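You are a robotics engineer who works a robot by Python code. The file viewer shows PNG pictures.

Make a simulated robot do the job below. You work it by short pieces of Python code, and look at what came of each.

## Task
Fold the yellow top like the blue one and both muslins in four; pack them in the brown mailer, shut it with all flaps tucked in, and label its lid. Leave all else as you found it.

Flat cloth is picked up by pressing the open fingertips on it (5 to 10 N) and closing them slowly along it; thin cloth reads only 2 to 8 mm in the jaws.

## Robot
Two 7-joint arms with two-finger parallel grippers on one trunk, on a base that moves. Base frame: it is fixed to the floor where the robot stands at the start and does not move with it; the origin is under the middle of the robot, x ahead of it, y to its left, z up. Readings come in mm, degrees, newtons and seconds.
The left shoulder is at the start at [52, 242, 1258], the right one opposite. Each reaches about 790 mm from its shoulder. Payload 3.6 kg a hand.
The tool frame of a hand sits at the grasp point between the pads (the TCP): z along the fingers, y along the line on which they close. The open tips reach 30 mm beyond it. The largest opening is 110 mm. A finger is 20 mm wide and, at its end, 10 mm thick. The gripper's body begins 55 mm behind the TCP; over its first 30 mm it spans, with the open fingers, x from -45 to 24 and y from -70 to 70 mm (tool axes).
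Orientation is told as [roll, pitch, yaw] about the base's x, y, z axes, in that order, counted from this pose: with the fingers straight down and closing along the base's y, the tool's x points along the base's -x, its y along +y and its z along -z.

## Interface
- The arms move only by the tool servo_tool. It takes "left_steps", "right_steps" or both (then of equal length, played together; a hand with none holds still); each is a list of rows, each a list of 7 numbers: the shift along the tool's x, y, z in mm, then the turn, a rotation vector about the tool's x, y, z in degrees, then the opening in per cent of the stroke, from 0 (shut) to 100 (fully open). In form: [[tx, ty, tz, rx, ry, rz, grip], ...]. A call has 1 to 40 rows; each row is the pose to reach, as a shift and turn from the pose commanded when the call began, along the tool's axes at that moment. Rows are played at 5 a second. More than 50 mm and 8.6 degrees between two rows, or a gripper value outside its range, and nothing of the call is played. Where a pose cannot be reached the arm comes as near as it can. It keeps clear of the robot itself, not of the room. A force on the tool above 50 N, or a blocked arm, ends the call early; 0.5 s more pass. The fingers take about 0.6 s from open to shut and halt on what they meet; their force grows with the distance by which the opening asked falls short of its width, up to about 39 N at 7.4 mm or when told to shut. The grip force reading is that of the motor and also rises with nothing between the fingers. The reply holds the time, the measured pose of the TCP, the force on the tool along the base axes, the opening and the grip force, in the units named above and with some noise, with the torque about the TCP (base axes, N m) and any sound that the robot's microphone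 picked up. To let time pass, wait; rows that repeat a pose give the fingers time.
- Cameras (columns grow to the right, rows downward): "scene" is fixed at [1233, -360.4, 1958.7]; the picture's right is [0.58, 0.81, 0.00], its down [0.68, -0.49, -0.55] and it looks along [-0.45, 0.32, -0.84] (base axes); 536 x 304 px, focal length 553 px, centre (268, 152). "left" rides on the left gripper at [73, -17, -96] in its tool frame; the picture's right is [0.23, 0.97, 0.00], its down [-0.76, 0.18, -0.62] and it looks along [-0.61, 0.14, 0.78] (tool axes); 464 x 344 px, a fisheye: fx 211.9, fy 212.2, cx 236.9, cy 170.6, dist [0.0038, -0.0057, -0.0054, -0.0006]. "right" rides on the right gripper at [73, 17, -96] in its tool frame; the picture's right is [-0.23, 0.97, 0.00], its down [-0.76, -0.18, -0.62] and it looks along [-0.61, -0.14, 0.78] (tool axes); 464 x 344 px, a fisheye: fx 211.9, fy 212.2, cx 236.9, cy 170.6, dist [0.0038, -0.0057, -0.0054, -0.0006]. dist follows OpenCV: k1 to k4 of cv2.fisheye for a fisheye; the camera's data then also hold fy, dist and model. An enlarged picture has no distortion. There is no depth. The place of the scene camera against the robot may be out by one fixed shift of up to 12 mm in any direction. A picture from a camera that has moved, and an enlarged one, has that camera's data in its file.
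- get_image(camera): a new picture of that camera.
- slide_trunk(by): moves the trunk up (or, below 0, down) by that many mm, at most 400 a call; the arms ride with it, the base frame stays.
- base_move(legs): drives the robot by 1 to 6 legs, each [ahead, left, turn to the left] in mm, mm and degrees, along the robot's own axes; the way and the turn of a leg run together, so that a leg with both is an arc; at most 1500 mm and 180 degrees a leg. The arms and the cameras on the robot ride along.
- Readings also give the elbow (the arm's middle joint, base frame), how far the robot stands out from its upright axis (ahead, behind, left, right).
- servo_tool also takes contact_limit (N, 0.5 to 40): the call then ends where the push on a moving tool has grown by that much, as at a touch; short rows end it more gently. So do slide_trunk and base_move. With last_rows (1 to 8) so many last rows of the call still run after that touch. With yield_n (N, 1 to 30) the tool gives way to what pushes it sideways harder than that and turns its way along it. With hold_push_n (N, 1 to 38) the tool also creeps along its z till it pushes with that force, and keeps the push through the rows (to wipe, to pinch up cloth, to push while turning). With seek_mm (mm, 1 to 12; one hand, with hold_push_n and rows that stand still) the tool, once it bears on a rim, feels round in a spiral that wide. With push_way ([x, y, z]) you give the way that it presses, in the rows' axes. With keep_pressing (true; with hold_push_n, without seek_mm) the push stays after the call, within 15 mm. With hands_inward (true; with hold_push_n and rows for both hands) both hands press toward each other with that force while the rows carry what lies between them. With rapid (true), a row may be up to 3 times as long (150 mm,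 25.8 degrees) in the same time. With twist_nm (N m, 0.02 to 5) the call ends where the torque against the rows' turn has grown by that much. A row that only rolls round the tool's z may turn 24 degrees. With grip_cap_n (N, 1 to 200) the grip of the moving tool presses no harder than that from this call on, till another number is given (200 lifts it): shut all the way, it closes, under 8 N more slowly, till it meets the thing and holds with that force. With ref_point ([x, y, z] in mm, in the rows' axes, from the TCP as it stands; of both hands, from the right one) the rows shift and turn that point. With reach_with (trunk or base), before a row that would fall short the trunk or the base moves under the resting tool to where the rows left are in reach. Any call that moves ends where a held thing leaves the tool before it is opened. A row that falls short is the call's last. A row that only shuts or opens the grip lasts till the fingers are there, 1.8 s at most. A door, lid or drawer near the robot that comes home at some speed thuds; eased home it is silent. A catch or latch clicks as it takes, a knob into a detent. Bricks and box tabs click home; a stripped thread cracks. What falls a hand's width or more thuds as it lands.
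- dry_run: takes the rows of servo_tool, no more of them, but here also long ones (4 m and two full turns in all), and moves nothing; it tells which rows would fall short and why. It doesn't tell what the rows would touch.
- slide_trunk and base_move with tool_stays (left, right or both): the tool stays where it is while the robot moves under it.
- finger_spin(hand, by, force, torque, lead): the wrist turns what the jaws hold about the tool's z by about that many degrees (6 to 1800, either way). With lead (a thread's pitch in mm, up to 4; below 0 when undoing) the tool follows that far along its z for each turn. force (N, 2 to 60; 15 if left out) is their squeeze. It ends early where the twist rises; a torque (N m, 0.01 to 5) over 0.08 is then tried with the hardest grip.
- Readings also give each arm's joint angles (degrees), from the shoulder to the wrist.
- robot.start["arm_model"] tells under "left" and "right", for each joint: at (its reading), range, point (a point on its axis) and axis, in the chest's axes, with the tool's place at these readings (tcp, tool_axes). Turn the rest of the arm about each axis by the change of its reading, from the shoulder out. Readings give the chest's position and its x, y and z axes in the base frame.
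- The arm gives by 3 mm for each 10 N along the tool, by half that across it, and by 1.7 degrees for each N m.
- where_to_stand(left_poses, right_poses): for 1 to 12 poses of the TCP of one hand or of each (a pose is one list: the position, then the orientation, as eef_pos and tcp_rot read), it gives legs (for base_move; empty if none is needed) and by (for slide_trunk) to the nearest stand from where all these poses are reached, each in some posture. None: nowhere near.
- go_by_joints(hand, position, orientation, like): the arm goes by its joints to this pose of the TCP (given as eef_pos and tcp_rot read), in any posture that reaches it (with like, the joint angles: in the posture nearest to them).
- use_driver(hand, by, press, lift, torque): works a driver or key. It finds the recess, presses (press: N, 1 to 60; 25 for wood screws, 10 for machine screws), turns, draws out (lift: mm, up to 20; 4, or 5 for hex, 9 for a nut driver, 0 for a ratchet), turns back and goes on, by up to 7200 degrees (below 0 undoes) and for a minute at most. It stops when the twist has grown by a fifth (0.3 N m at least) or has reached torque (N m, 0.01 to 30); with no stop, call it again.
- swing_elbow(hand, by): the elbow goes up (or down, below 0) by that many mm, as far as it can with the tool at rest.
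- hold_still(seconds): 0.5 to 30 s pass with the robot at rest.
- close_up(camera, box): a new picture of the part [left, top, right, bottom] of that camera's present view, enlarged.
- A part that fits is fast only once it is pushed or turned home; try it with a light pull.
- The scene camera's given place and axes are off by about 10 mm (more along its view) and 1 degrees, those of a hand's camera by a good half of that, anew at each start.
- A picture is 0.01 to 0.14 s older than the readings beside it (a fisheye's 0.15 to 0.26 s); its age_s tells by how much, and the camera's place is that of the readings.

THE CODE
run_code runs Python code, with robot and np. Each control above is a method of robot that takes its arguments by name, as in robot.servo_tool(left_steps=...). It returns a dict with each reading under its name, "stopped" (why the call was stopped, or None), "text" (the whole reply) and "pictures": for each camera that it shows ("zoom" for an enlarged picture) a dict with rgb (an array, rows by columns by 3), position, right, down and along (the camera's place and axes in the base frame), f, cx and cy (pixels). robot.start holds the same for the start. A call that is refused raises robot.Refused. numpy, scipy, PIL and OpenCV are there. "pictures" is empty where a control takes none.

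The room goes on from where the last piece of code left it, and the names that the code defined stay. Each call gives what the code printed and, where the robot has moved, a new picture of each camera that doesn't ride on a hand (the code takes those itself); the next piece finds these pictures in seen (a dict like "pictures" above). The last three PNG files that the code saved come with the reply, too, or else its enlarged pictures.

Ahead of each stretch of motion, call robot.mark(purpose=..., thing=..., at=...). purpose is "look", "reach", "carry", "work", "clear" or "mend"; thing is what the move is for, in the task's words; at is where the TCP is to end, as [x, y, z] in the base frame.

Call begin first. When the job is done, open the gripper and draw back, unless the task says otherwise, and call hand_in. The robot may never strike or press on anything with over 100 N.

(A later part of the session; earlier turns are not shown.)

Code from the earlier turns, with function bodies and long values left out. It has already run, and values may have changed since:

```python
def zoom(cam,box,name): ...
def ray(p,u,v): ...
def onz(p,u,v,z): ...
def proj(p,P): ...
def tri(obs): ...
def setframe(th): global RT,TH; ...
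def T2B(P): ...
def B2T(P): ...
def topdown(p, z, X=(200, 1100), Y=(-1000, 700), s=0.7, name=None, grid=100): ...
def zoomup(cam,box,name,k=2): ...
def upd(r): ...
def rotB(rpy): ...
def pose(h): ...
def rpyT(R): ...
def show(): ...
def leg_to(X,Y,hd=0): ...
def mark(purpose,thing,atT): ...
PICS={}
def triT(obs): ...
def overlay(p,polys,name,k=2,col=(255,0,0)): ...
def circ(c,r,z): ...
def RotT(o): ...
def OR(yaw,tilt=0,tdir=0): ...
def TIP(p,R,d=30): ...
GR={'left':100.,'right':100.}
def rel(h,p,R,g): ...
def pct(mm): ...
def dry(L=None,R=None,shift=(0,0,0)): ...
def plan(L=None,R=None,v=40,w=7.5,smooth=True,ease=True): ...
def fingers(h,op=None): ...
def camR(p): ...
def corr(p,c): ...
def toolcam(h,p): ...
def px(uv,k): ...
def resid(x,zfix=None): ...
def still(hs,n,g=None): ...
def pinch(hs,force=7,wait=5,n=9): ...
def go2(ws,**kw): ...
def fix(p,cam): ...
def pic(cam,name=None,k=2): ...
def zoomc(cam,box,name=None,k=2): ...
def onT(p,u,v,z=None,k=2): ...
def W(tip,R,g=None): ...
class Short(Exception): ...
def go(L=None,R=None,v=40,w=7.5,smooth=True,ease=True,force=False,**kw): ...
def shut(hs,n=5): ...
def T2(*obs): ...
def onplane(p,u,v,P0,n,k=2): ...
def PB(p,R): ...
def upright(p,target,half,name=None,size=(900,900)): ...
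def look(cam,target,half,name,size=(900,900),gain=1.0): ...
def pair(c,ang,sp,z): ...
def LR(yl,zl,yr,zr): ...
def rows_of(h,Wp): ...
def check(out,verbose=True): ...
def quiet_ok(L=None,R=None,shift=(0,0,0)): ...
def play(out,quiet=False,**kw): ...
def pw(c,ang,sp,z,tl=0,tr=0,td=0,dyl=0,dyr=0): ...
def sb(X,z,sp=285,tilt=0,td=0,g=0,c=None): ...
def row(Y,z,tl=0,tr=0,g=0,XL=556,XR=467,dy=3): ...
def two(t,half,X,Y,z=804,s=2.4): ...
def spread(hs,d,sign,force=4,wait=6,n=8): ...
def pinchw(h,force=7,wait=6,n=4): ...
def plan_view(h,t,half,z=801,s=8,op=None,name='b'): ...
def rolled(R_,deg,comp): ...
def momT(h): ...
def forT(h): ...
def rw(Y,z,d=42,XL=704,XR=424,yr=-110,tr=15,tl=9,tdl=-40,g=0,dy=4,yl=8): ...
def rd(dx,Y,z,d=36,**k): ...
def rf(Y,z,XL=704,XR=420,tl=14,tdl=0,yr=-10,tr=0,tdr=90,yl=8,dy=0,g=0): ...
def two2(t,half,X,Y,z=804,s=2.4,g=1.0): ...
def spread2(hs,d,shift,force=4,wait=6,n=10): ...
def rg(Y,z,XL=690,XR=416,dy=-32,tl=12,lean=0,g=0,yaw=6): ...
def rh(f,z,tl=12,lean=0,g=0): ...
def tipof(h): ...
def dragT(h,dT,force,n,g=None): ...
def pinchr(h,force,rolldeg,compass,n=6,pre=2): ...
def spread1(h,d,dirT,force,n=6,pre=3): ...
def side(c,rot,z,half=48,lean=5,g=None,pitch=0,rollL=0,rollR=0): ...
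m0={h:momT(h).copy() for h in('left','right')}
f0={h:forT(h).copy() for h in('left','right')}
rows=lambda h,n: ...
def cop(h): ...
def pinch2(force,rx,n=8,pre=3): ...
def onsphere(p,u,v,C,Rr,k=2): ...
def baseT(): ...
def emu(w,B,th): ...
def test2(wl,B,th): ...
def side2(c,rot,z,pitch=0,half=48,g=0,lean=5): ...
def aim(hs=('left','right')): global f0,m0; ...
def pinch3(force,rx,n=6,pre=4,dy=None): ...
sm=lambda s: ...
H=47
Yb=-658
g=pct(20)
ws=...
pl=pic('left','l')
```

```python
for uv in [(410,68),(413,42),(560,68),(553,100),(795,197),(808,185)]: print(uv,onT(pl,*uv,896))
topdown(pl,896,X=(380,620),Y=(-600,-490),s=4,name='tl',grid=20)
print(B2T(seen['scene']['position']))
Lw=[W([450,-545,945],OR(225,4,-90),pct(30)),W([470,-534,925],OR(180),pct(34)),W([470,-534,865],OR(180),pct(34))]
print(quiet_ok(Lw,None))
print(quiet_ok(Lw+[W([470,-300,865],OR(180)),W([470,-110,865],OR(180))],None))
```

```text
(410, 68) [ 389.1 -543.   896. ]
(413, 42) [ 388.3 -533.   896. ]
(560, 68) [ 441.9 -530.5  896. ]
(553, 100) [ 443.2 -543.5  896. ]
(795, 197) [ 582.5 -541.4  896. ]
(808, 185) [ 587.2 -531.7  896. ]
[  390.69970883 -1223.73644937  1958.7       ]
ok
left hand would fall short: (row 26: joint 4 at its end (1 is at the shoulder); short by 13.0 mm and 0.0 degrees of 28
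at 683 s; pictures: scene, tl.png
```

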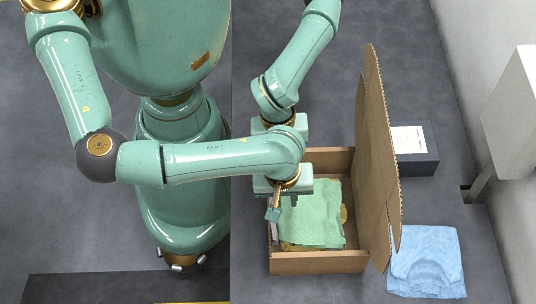

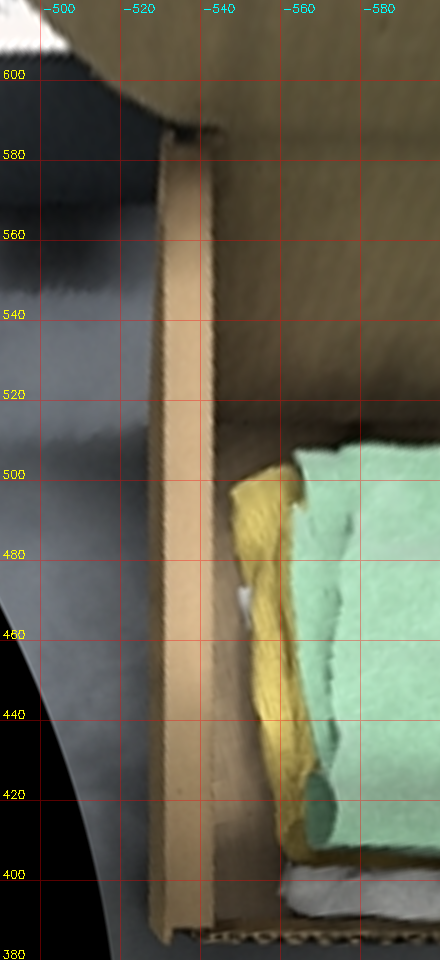

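```python
mark('reach','brown mailer',[465,-537,898])
g=pct(30)
Lw=[W([440,-555,945],OR(240,3,-90),g),W([462,-537,925],OR(180),g),W([462,-537,868],OR(180),g)]
for Ye in (-130,-150,-170): print(Ye,quiet_ok(Lw+[W([470,-300,868],OR(180)),W([475,Ye,868],OR(180))],None)[:90])
r=go(L=Lw,v=[30,30,16],w=8)
pl=pic('left','l')
```

```text
-130 left hand would fall short: (row 26: joint 4 at its end (1 is at the shoulder); short by 3
-150 left hand would fall short: (row 26: joint 4 at its end (1 is at the shoulder); short by 1
-170 left hand would fall short: (row 26: joint 4 at its end (1 is at the shoulder); short by 7
!! ['stops so far: 1']
left [ 461.8 -536.8  898.4] [   0.2    0.5 -179.9] F [-0.1 -0.6  0.4] open 29.4 gf 0.0
right [ 429.1 -696.5  982.7] [-4.9 -5.  90.5] F [-0.1  0.7  0.4] open 19.9 gf 0.2
base [ 135. -230.] -41.8 chest [ 157. -252. 1263.] stop None t 686.9
at 687 s; pictures: scene, l.png
```

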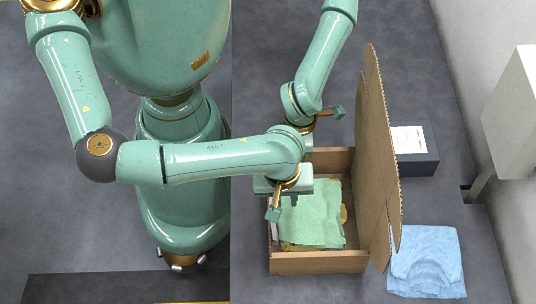

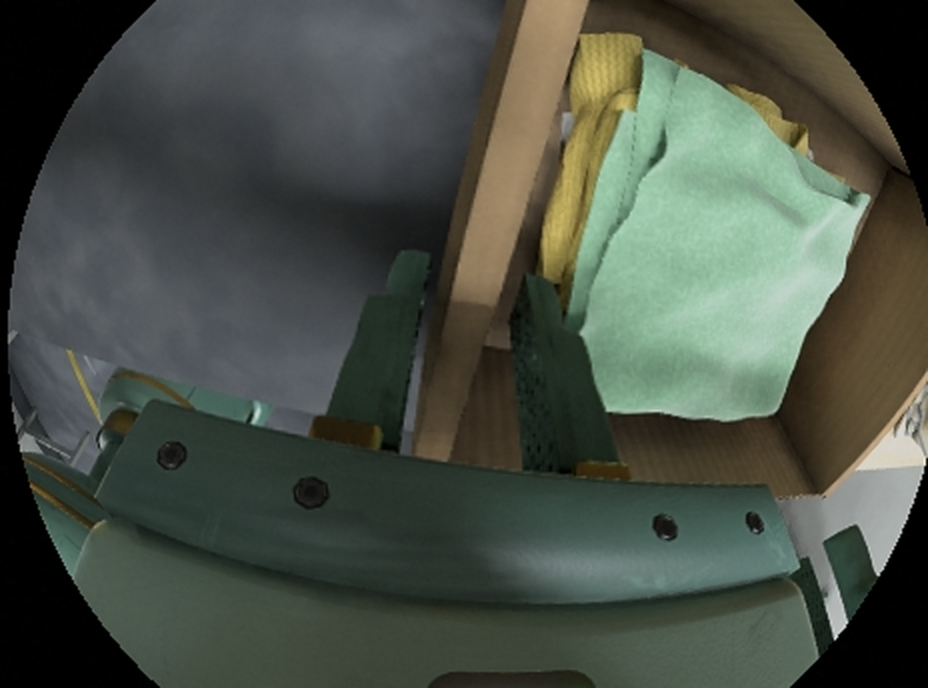

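```python
def pre(w,B,th):  # pose now such that it becomes w after the base has gone to B, th
    return emu(w,B,th)
mark('carry','brown mailer',[462,-130,898])
r=robot.servo_tool(left_steps=[[0,0,0,0,0,0,pct(20)],[0,0,0,0,0,0,0]],grip_cap_n=12); GR['left']=0.; upd(r); show()
Bn=(112,-255)
wR1=W([330,-690,985],OR(-200,12,-20),pct(25))
wR2=pre(W([460,-620,1000],OR(-110,45,70),pct(30)),Bn,0)
print(wR2[0])
tl=tipof('left')
Lw=[W(tl+[0,130,0],OR(180),0),W(tl+[0,270,0],OR(180),0)]
print(quiet_ok(Lw,[wR1,wR2]))
```

```text
left [ 461.3 -536.8  898.3] [   0.     0.4 -179.8] F [-0.  -0.1  0.4] open 12.9 gf 11.7
right [ 429.1 -696.6  982.6] [-4.9 -5.  90.5] F [0.2 0.6 0.4] open 19.9 gf 0.0
base [ 135. -230.] -41.8 chest [ 157. -252. 1263.] stop None t 688.7
[ 132.01479666 -744.16254799 1021.21320344]
ok
at 689 s; pictures: scene
```

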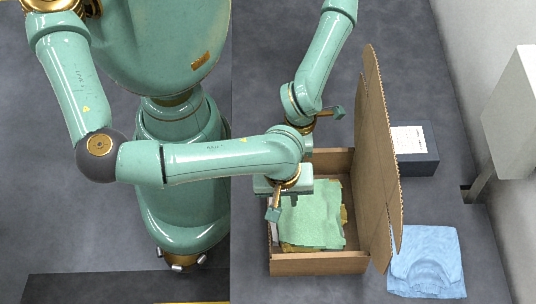

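```python
wR2=pre(W([440,-580,1000],OR(-115,42,65),pct(30)),Bn,0)
r=go(L=Lw,R=[wR1,wR2],v=[20,20],w=8)
print(forT('left'))
ps=zoomc('scene',[230,0,450,200],'s0')
print(leg_to(112,-250,0))
```

```text
!! ['stops so far: 1']
left [ 462.7 -267.1  899.3] [3.000e-01 1.000e-01 1.799e+02] F [ 0.2 -3.6  5.9] open 12.9 gf 11.5
right [ 144.1 -699.  1021.3] [   0.2   41.8 -156.6] F [-0.6  1.6  0.4] open 28.8 gf 0.0
base [ 135. -230.] -41.8 chest [ 156. -252. 1263.] stop None t 693.5
[ 0.15832661 -3.63248299  5.9       ]
[-14.294741233977255, -27.255124421492663, 41.800000000000004]
at 694 s; pictures: scene, s0.png
```

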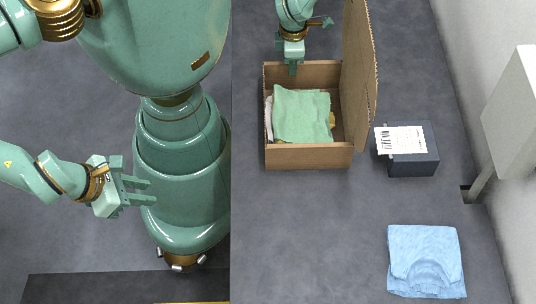

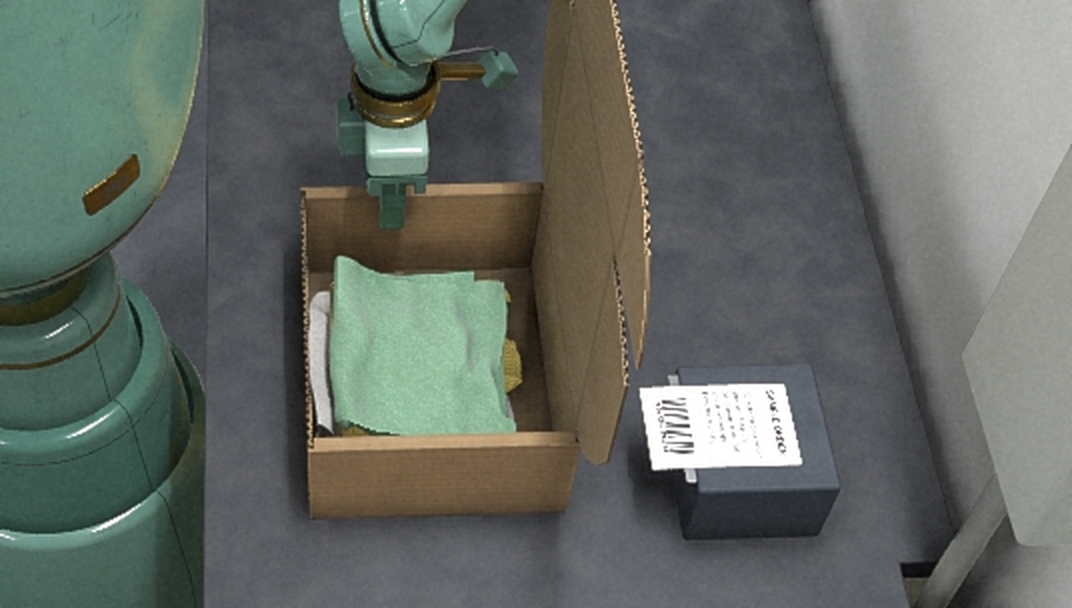

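```python
r=robot.base_move(legs=[leg_to(110,-238,0)],tool_stays='left'); upd(r); print(r['stopped'],baseT()); show()
tl=tipof('left')
r=go(L=[W([462,-118,tl[2]+1.5],OR(180),0)],v=20)
print(forT('left'))
ps=zoomc('scene',[230,0,450,200],'s0'); pr=pic('right','r')
```

```text
None (array([ 109.59296445, -237.76532998]), -0.20000000000000284)
left [ 462.4 -267.   898.2] [  0.2  -0.3 179.8] F [-0.5  0.6  4.4] open 12.9 gf 11.3
right [ 426.9 -580.9 1021.9] [-1.00e-01  4.22e+01 -1.15e+02] F [-1.1  1.4  0.1] open 28.8 gf 0.0
base [ 110. -238.] -0.2 chest [ 140. -239. 1263.] stop None t 699.8
!! ['stops so far: 1']
left [ 462.8 -118.5  898.8] [ 2.000e-01 -1.000e-01  1.796e+02] F [ 0.1 -1.2  0.1] open 12.9 gf 11.2
right [ 427.2 -581.1 1021.8] [-1.000e-01  4.220e+01 -1.151e+02] F [-0.9  1.2  0.4] open 28.8 gf 0.0
base [ 110. -238.] -0.2 chest [ 140. -239. 1263.] stop None t 702.3
[ 0.11768965 -1.24745707  0.1       ]
at 702 s; pictures: scene, s0.png, r.png
```

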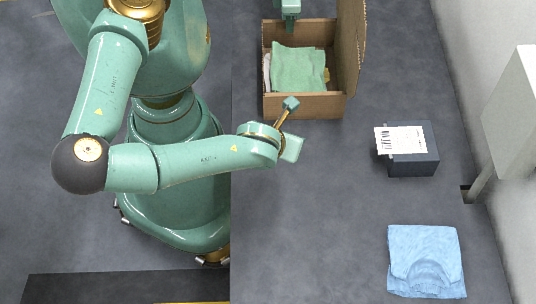

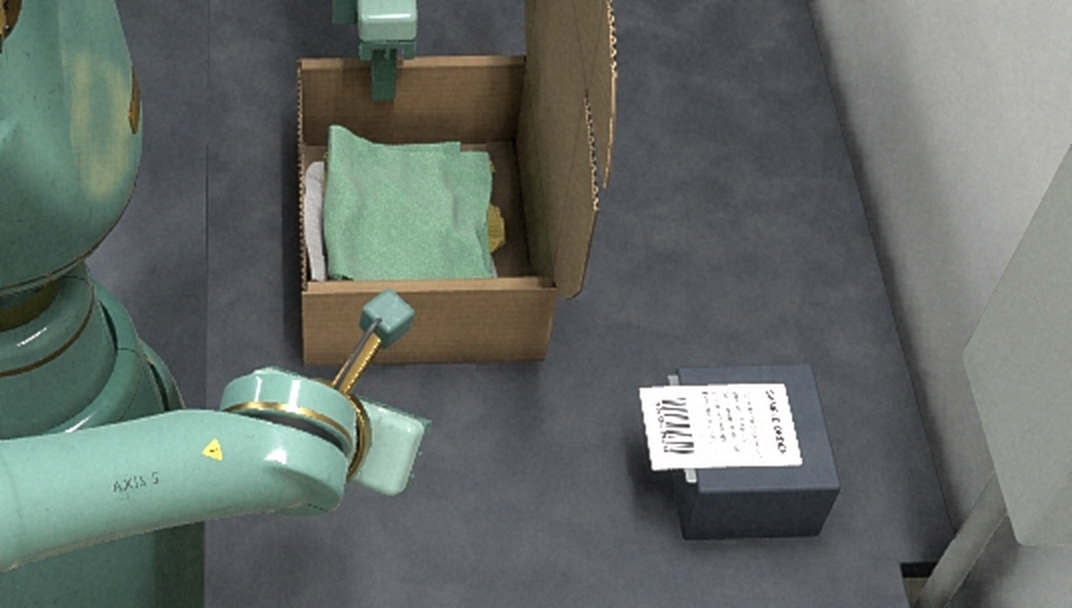

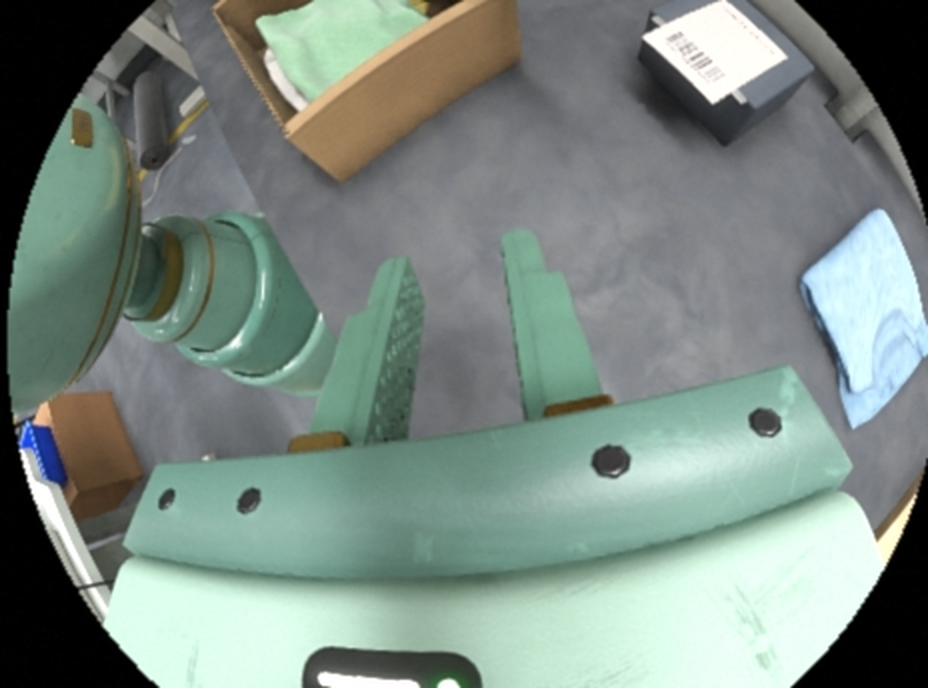

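```python
def fork(h,hinge,ang,z,r=55,tilt=70,lag=0,g=None,off=0):
    """flap angle ang (0 flat, 90 toward me); hand points at the hinge, lagging by lag"""
    s=1 if h=='left' else -1
    u=np.array([-np.sin(np.radians(ang)),s*np.cos(np.radians(ang))])   # along flap, outward
    n=np.array([-np.cos(np.radians(ang)),-s*np.sin(np.radians(ang))])  # flap's inner normal
    d=s*(-90+ang-lag)
    return W([*(np.array(hinge)+u*r+n*off),z],OR(d+s*180,tilt,d),g)
HL=(593,-125); HR=(602,-353)
for tilt in (50,65,80):
    for z in (1030,):
        for h,Hh in (('left',HL),('right',HR)):
            res=[]
            seq=[W([470,-100,990],OR(165,20,-15))] if h=='left' else []
            seq.append(fork(h,Hh,15,z,r=150,tilt=tilt))
            for a in (0,30,60,90,115):
                seq.append(fork(h,Hh,a,z,tilt=tilt))
                q=quiet_ok(seq,None) if h=='left' else quiet_ok(None,seq)
                res.append((a,q[:2] if q=='ok' else q[q.find('(row')+8:][:32]))
            print(tilt,z,h,res)
```

```text
50 1030 left [(0, 'ok'), (30, 'ok'), (60, ' joint 5 at its end (1 is at the'), (90, ' joint 5 at its end (1 is at the'), (115, ' joint 5 at its end (1 is at the')]
50 1030 right [(0, 'ok'), (30, 'ok'), (60, 'ok'), (90, ' joint 1, 2 at its end (1 is at '), (115, ' joint 1, 2 at its end (1 is at ')]
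65 1030 left [(0, 'joint 4 at its end (1 is at the '), (30, 'joint 4 at its end (1 is at the '), (60, 'joint 4 at its end (1 is at the '), (90, 'joint 4 at its end (1 is at the '), (115, 'joint 4 at its end (1 is at the ')]
65 1030 right [(0, 'ok'), (30, 'ok'), (60, 'ok'), (90, 'ok'), (115, 'ok')]
80 1030 left [(0, 'joint 4 at its end (1 is at the '), (30, 'joint 4 at its end (1 is at the '), (60, 'joint 4 at its end (1 is at the '), (90, 'joint 4 at its end (1 is at the '), (115, 'joint 4 at its end (1 is at the ')]
80 1030 right [(0, 'ok'), (30, 'ok'), (60, 'ok'), (90, 'ok'), (115, 'ok')]
at 702 s; pictures: scene
```

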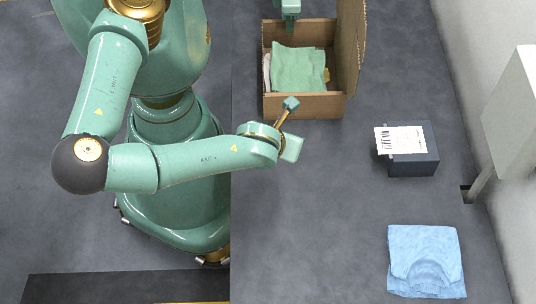

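```python
g=pct(30); tl=tipof('left')
Lw=[W(tl,OR(180),g),W(tl+[0,0,55],OR(180),g),W([500,10,975],OR(140,25,-60),g),fork('left',HL,20,1030,r=175,tilt=72,g=g)]
seq=Lw+[fork('left',HL,a,1030,tilt=72) for a in (0,30,60,90,115)]
print(quiet_ok(Lw,None),quiet_ok(seq,None))
```

```text
ok ok
at 702 s; pictures: scene
```

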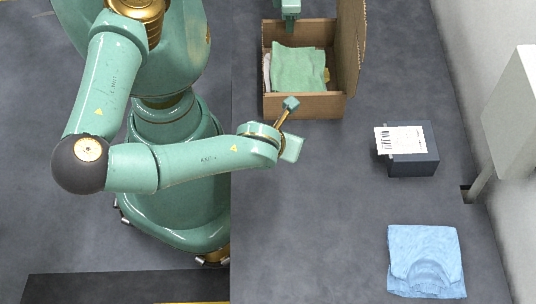

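```python
mark('reach','brown mailer dust flaps',[525,65,1040])
tr=tipof('right'); pR,RR=pose('right')
Rend=fork('right',HR,20,1030,r=175,tilt=72,g=g)
Rw=[W(tr,RR,g),W(tr+[15,10,8],OR(-114,48,66),g),W([500,-535,1020],OR(-112,60,68),g),Rend]
r=go(L=Lw,R=Rw,v=[10,20,34,30],w=8)
pl=pic('left','l'); pr=pic('right','r')
```

```text
!! ['stops so far: 1']
left [ 522.3   67.  1040.6] [ -0.7  71.9 109.8] F [ 0.9 -1.3 -0.5] open 29.7 gf 0.1
right [ 532.4 -543.5 1039.1] [  -0.5   71.8 -110.5] F [-2.3  1.4  0.4] open 28.8 gf 0.1
base [ 110. -238.] -0.2 chest [ 140. -239. 1263.] stop None t 706.4
at 706 s; pictures: scene, l.png, r.png
```

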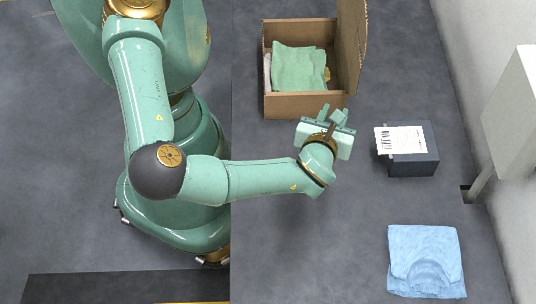

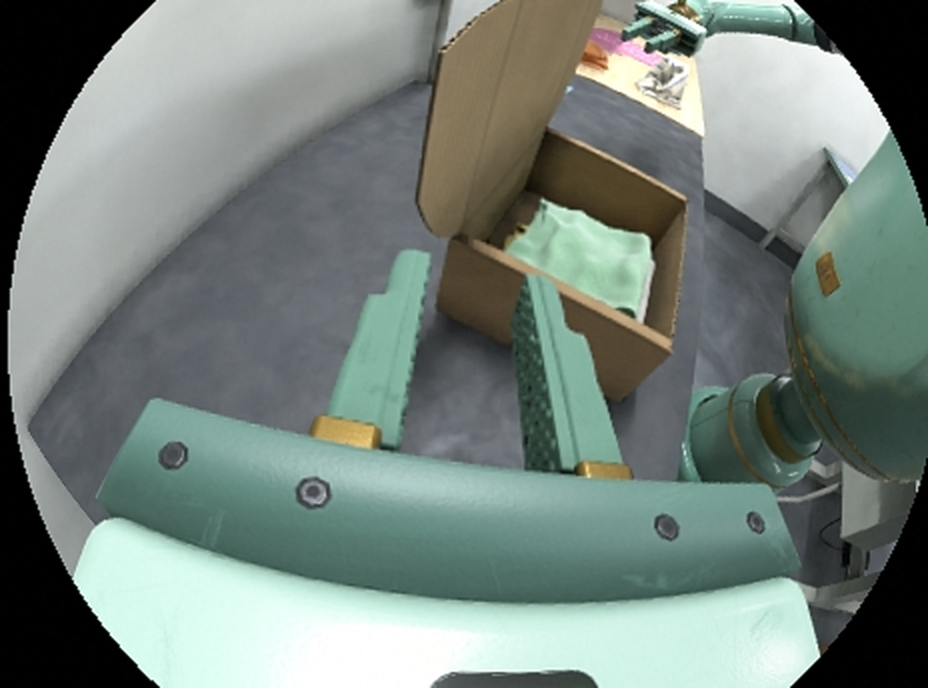

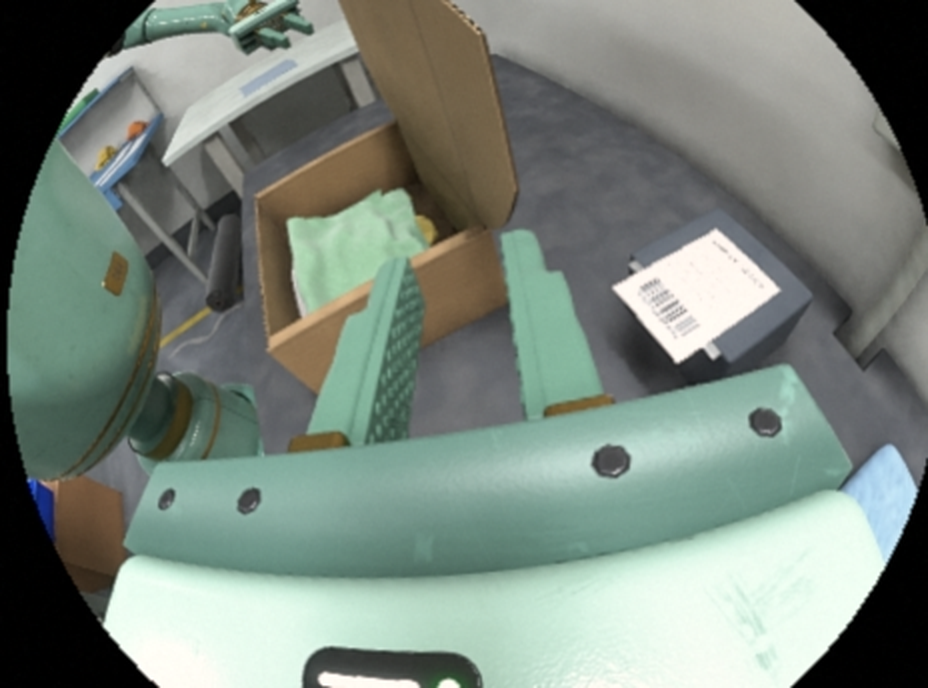

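```python
zl=look('left',[593,-100,990],130,'lz',gain=1.2); zr=look('right',[602,-380,990],130,'rz',gain=1.2)
print('L',[onT(pl,u,v,895).round(0).tolist() for u,v in [(447,243),(464,236),(670,352),(687,198),(548,128)]])
print('R',[onT(pr,u,v,899).round(0).tolist() for u,v in [(493,232),(478,228),(270,350),(256,196),(397,120)]])
print(type(zl),PICS['lz'].keys())
```

```text
L [[591.0, -105.0, 895.0], [583.0, -121.0, 895.0], [387.0, -113.0, 895.0], [387.0, -379.0, 895.0], [585.0, -370.0, 895.0]]
R [[597.0, -370.0, 899.0], [589.0, -358.0, 899.0], [393.0, -368.0, 899.0], [391.0, -100.0, 899.0], [594.0, -102.0, 899.0]]
<class 'dict'> dict_keys(['rgb', 'position', 'right', 'down', 'along', 'f', 'cx', 'cy'])
at 706 s; pictures: lz.png, rz.png
```

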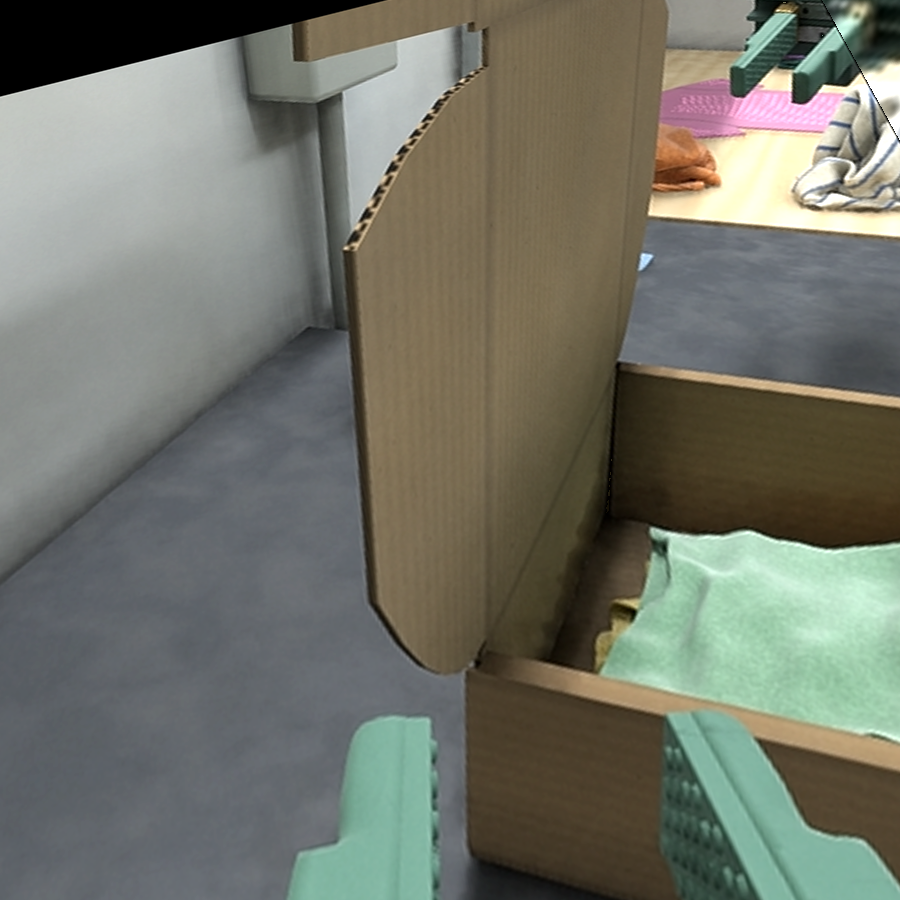

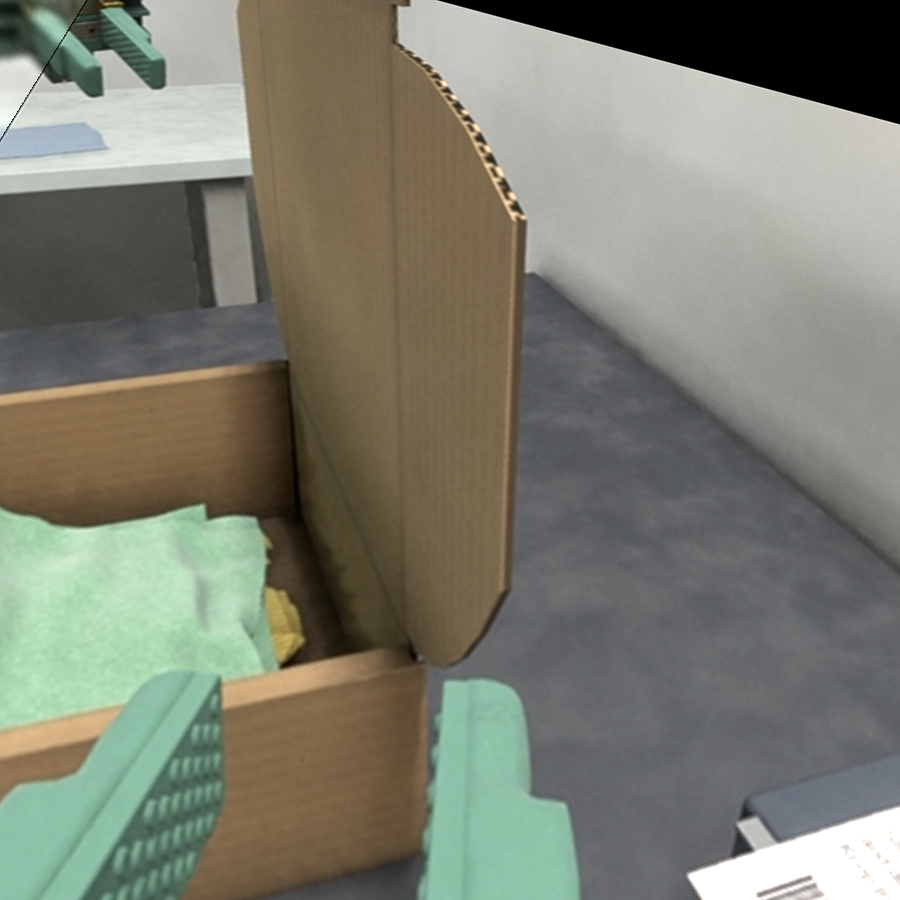

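```python
print('rim L',onT(zl,478,657,895,1),onT(zl,468,668,895,1),onT(zl,620,363,895,1), 'floor',onT(zl,468,850,798,1))
for X0 in (588,592):
    print(X0,[onplane(zl,u,v,[X0,0,0],[1,0,0],1).round(0).tolist() for u,v in [(355,250),(376,603),(486,68),(487,640),(440,673),(306,60),(472,25)]])
print('rim R',onT(zr,412,650,899,1),onT(zr,426,663,899,1),onT(zr,288,360,899,1), 'floor',onT(zr,421,852,802,1))
for X0 in (594,598):
    print(X0,[onplane(zr,u,v,[X0,0,0],[1,0,0],1).round(0).tolist() for u,v in [(514,217),(502,590),(393,43),(405,625),(450,666)]])
ps=zoomc('scene',[300,0,400,110],'s0')
```

```text
rim L [ 588.9 -118.6  895. ] [ 590.6 -112.2  895. ] [ 584.9 -370.7  895. ] floor [ 589.5 -111.9  798. ]
588 [[588.0, -31.0, 1074.0], [588.0, -32.0, 988.0], [588.0, -112.0, 1092.0], [588.0, -126.0, 897.0], [588.0, -76.0, 926.0], [588.0, -16.0, 1109.0], [588.0, -101.0, 1104.0]]
592 [[592.0, -40.0, 1070.0], [592.0, -41.0, 980.0], [592.0, -126.0, 1090.0], [592.0, -140.0, 884.0], [592.0, -87.0, 915.0], [592.0, -24.0, 1108.0], [592.0, -113.0, 1102.0]]
rim R [ 594.7 -359.2  899. ] [ 597.5 -367.1  899. ] [ 594.4 -100.7  899. ] floor [ 594.  -367.4  802. ]
594 [[594.0, -444.0, 1076.0], [594.0, -444.0, 989.0], [594.0, -358.0, 1097.0], [594.0, -353.0, 906.0], [594.0, -405.0, 931.0]]
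598 [[598.0, -434.0, 1073.0], [598.0, -434.0, 980.0], [598.0, -343.0, 1095.0], [598.0, -337.0, 892.0], [598.0, -392.0, 920.0]]
at 706 s; pictures: s0.png
```

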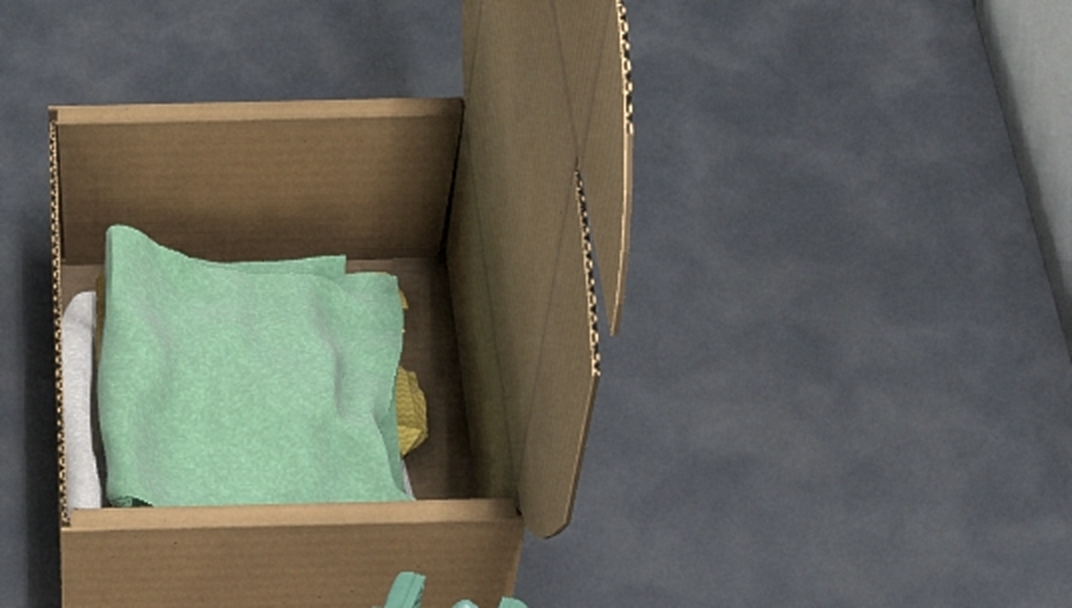

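```python
HL=(592,-126); HR=(597,-352); zf=1025
g=pct(28)
L_=[fork('left',HL,3,zf,r=115,tilt=72,g=g),fork('left',HL,0,zf,r=95,tilt=72,g=g),fork('left',HL,0,zf,r=55,tilt=72,g=g)]
R_=[fork('right',HR,3,zf,r=115,tilt=72,g=g),fork('right',HR,0,zf,r=95,tilt=72,g=g),fork('right',HR,0,zf,r=55,tilt=72,g=g)]
r=go(L=L_,R=R_,v=[26,16,14])
pl=pic('left','l'); pr=pic('right','r')
```

```text
!! ['stops so far: 1']
left [ 591.3  -42.9 1034. ] [ 0.8 71.9 90.9] F [ 1.4 -1.4 -0.9] open 29.7 gf 0.0
right [ 597.3 -435.7 1034.3] [  0.4  72.  -89.5] F [-1.8  0.7  0.5] open 28.8 gf 0.0
base [ 110. -238.] -0.2 chest [ 140. -239. 1263.] stop None t 708.7
at 709 s; pictures: scene, l.png, r.png
```

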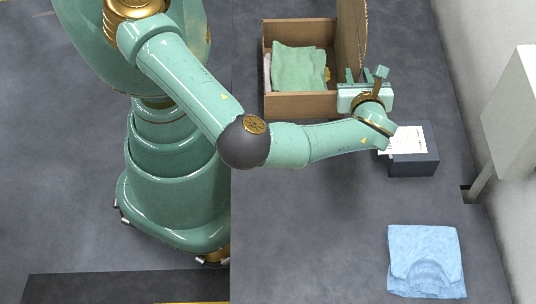

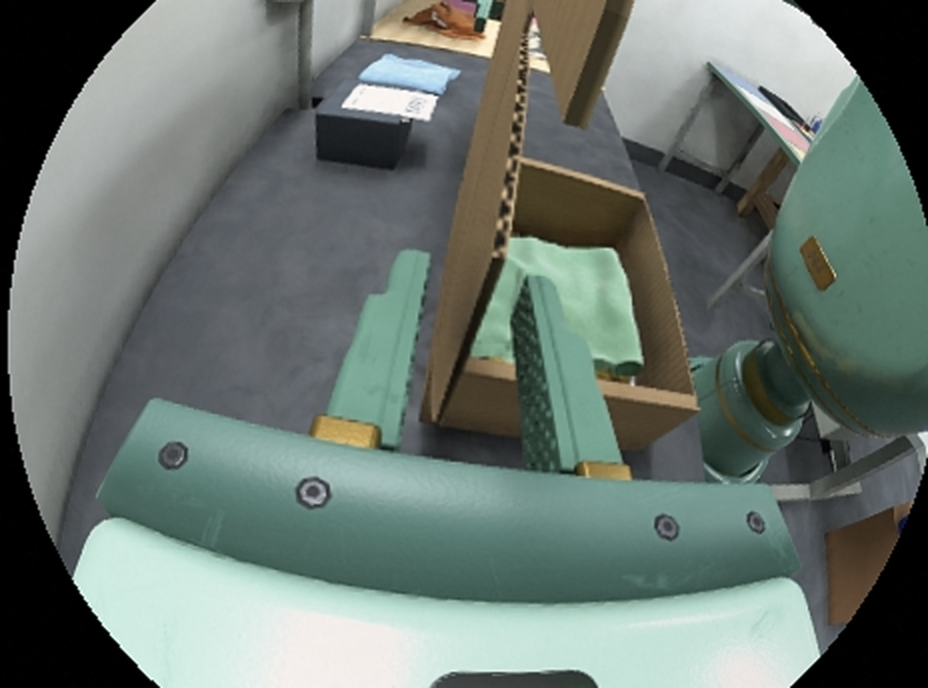

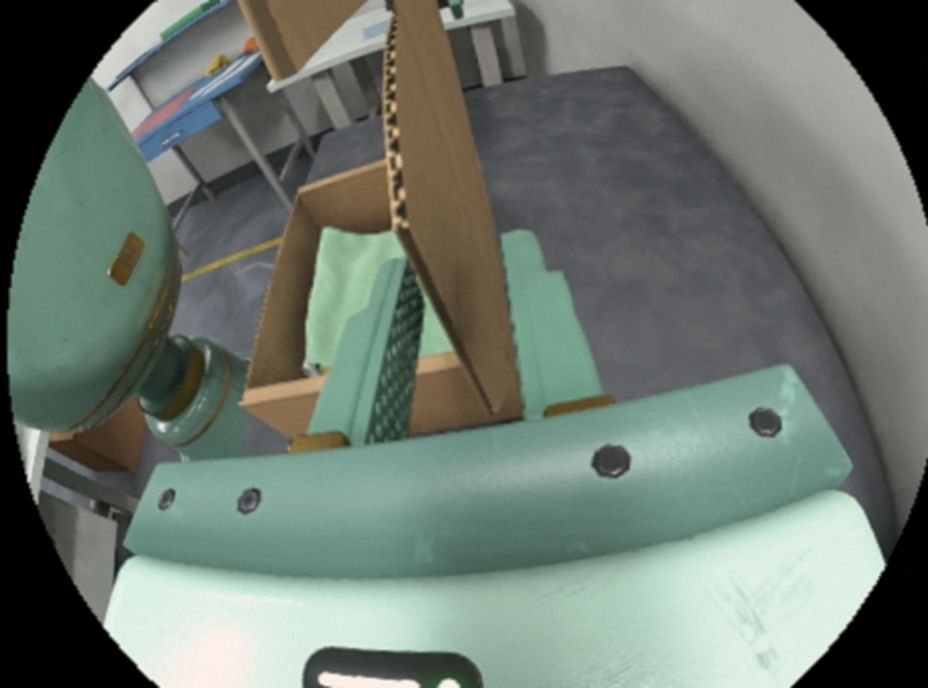

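```python
mark('work','brown mailer dust flaps',[520,-316,1034])
g9=pct(9)
aim()
A=[0,12,25,40,55,70,85,100,115]
L_=[fork('left',HL,min(a,55)*1.0 if a<=55 else 55+(a-55)*0.1,zf,tilt=72,g=g9) for a in A]
R_=[fork('right',HR,a,zf,tilt=72,g=g9) for a in A]
r=go(L=L_,R=R_,v=12,w=5.5)
print(forT('left')-f0['left'],forT('right')-f0['right'],momT('left')-m0['left'],momT('right')-m0['right'])
pl=pic('left','l'); pr=pic('right','r'); ps=zoomc('scene',[250,0,400,130],'s0')
```

```text
!! ['stops so far: 1', 'stopped in row 12 (left hand): the held thing left the tool; the commanded pose is now the measured one']
left [ 522.7  -76.6 1034.4] [ -1.   72.1 143.5] F [ 0.7  2.3 -0.3] open 9.2 gf 1.5
right [ 526.7 -398.5 1034.4] [   0.4   72.2 -146.8] F [-2.  -0.8  0.6] open 9.2 gf 0.8
base [ 110. -238.] -0.2 chest [ 140. -239. 1263.] stop stopped in row 12 (left hand): the held thing left the tool; the commanded pose is now the measured one t 711.3
[-0.65769951  3.6575171   0.6       ] [-0.21392538 -1.47113423  0.1       ] [0.03585995 0.03625002 0.12      ] [ 0.00539689  0.02776461 -0.03      ]
at 711 s; pictures: scene, l.png, r.png, s0.png
```

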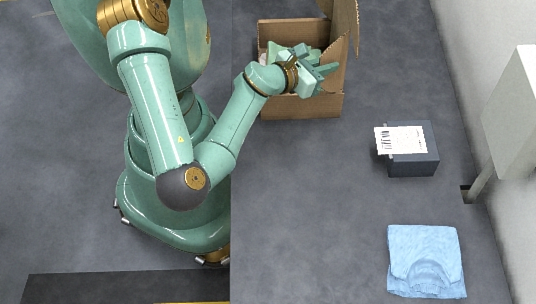

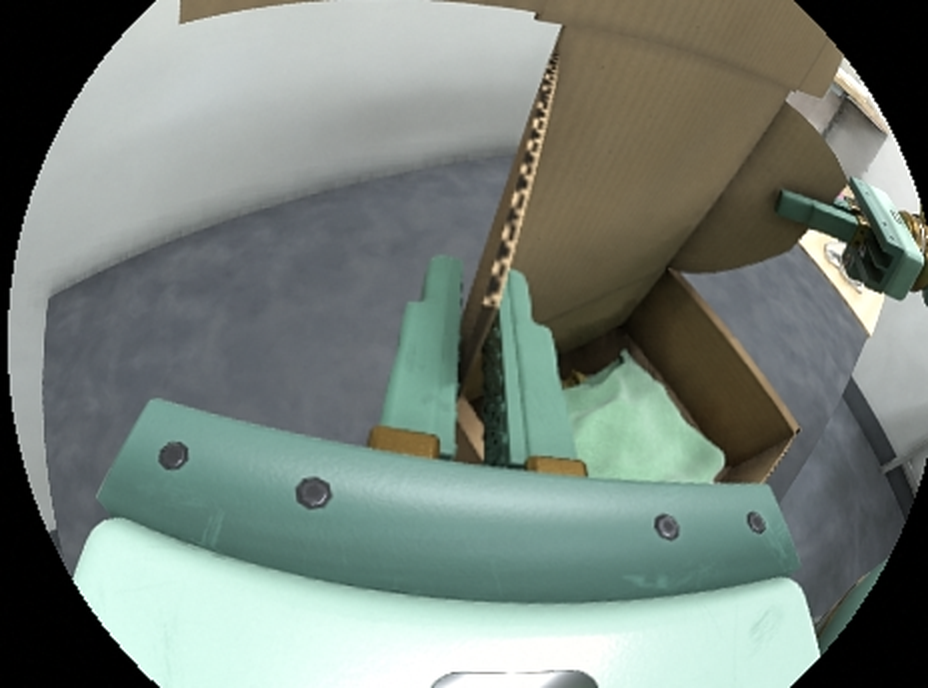

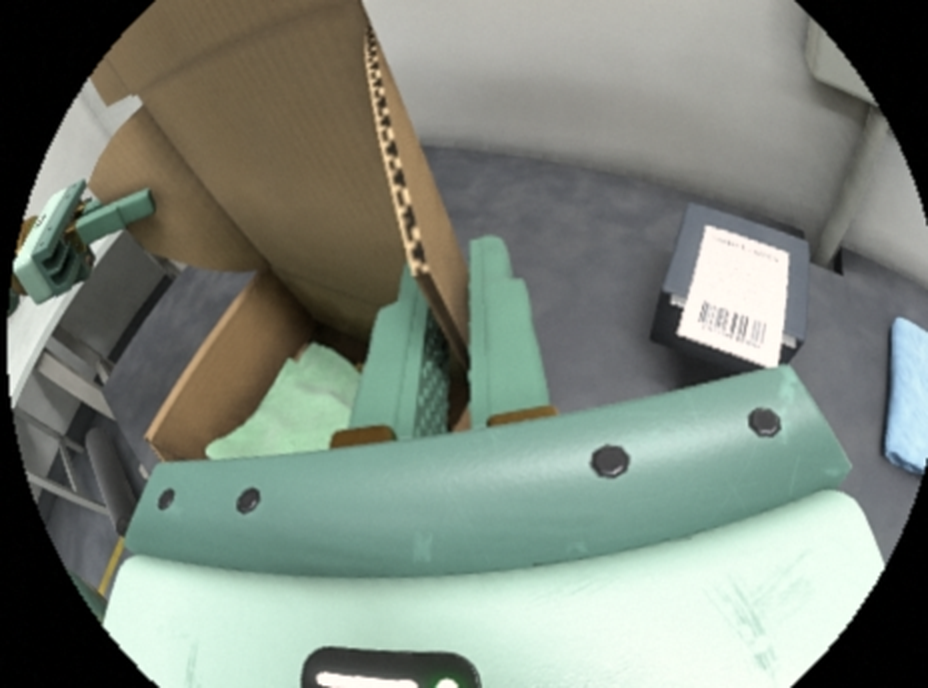

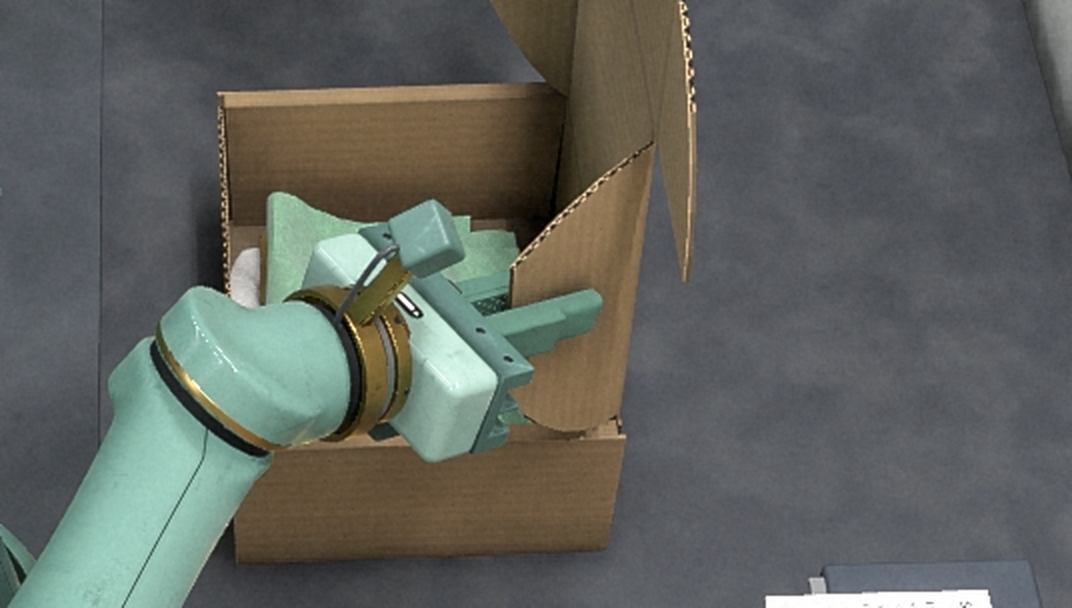

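```python
p0=zoomc('scene',[300,0,400,110],'s_old')
old=[onT(p0,u,v,899) for u,v in [(50,107),(62,528),(521,514),(463,98)]]
print(np.round(old))
print(np.round([onT(ps,u,v,899) for u,v in [(219,93),(231,451),(624,436),(563,83)]]))
print('L',[onT(pl,u,v,895).round(0).tolist() for u,v in [(668,268),(800,430)]],'R',[onT(pr,u,v,899).round(0).tolist() for u,v in [(262,270),(148,437)]])
```

```text
[[ 390. -107.  899.]
 [ 392. -369.  899.]
 [ 595. -365.  899.]
 [ 591. -105.  899.]]
[[ 377. -109.  899.]
 [ 382. -372.  899.]
 [ 586. -366.  899.]
 [ 575. -105.  899.]]
L [[579.0, -369.0, 895.0], [375.0, -387.0, 895.0]] R [[585.0, -96.0, 899.0], [390.0, -96.0, 899.0]]
at 711 s; pictures: s_old.png
```

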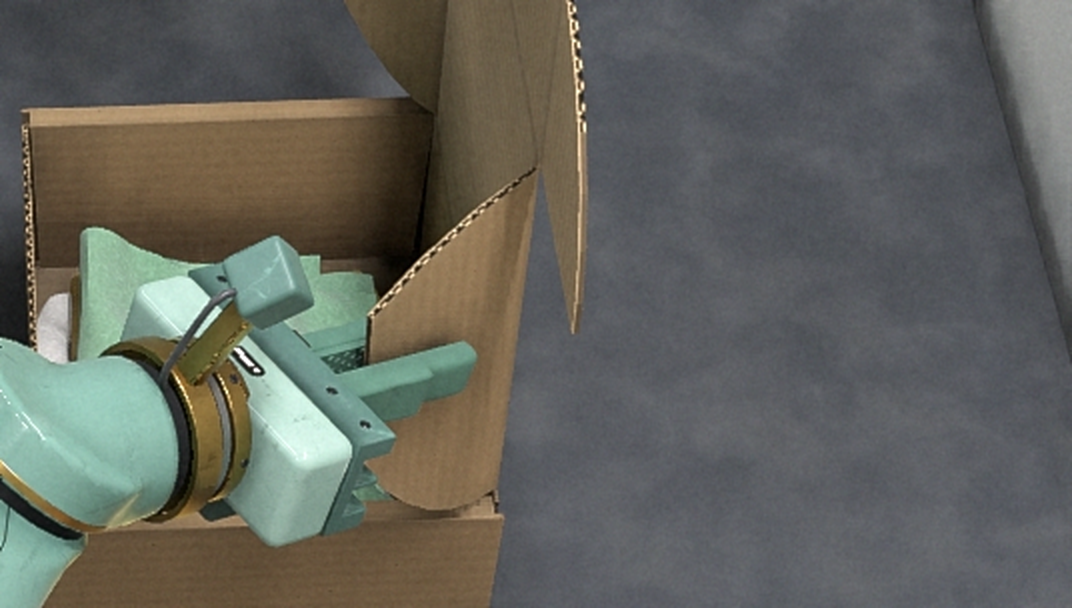

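```python
a=onT(ps,512,268,1073); b=onT(ps,653,143,1094); print(a,b,np.hypot(*(a-b)[:2]),np.degrees(np.arctan2(-(a-b)[0],-(a-b)[1])))
print('before: hinge top',onT(p0,577,170,1094),'corner',onT(p0,596,376,1073))
print('R cam',onT(pr,420,272,1073),onT(pr,369,28,1094),'L cam',onT(pl,492,305,1070),onT(pl,557,45,1091))
def push(h,hinge,ang,z,r=58,hand=58,op=50,tilt=72):
    s=1 if h=='left' else -1
    U=lambda a:np.array([-np.sin(np.radians(a)),s*np.cos(np.radians(a))]); Nn=lambda a:np.array([-np.cos(np.radians(a)),-s*np.sin(np.radians(a))])
    d=s*(-90+hand)
    return W([*(np.array(hinge)+U(ang)*r-1.5*Nn(ang)+Nn(hand)*op/2),z],OR(d+s*180,tilt,d),pct(op))
```

```text
[ 512.2 -407.7 1073. ] [ 579.3 -351.2 1094. ] 87.71921112276368 49.901722027401604
before: hinge top [ 595.2 -352.  1094. ] corner [ 596.  -439.5 1073. ]
R cam [ 514.4 -407.3 1073. ] [ 590.9 -341.8 1094. ] L cam [ 512.2  -66.3 1070. ] [ 585.8 -134.7 1091. ]
at 711 s; pictures: none, as the robot has not moved
```

```python
HR=(585,-353); HL=(576,-127)
plan_=[(60,54,20),(72,56,32),(85,58,42),(100,58,50),(112,58,52),(122,58,52)]
L_=[push('left',HL,a,zf,r=rr,hand=56,op=op) for a,rr,op in plan_]
R_=[push('right',HR,a,zf,r=rr,hand=58,op=op) for a,rr,op in plan_]
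r=go(L=L_,R=R_,v=8,w=5.5)
print(forT('left')-f0['left'],forT('right')-f0['right'],momT('left')-m0['left'],momT('right')-m0['right'])
pl=pic('left','l'); pr=pic('right','r'); ps=zoomc('scene',[250,0,400,130],'s0')
```

```text
!! ['stops so far: 1']
left [ 487.8 -162.  1034.1] [1.00e-01 7.20e+01 1.46e+02] F [0.8 0.4 0. ] open 51.5 gf 0.4
right [ 496.3 -316.8 1034.1] [ 1.000e-01  7.190e+01 -1.481e+02] F [-2.4 -0.   0.5] open 51.8 gf 1.0
base [ 110. -238.] -0.2 chest [ 140. -239. 1263.] stop None t 714.4
[-0.59202844  1.77186408  0.9       ] [-0.57837594 -0.75198488  0.        ] [0.06921649 0.02256275 0.18      ] [ 0.01638572  0.04723884 -0.03      ]
at 715 s; pictures: scene, l.png, r.png, s0.png
```

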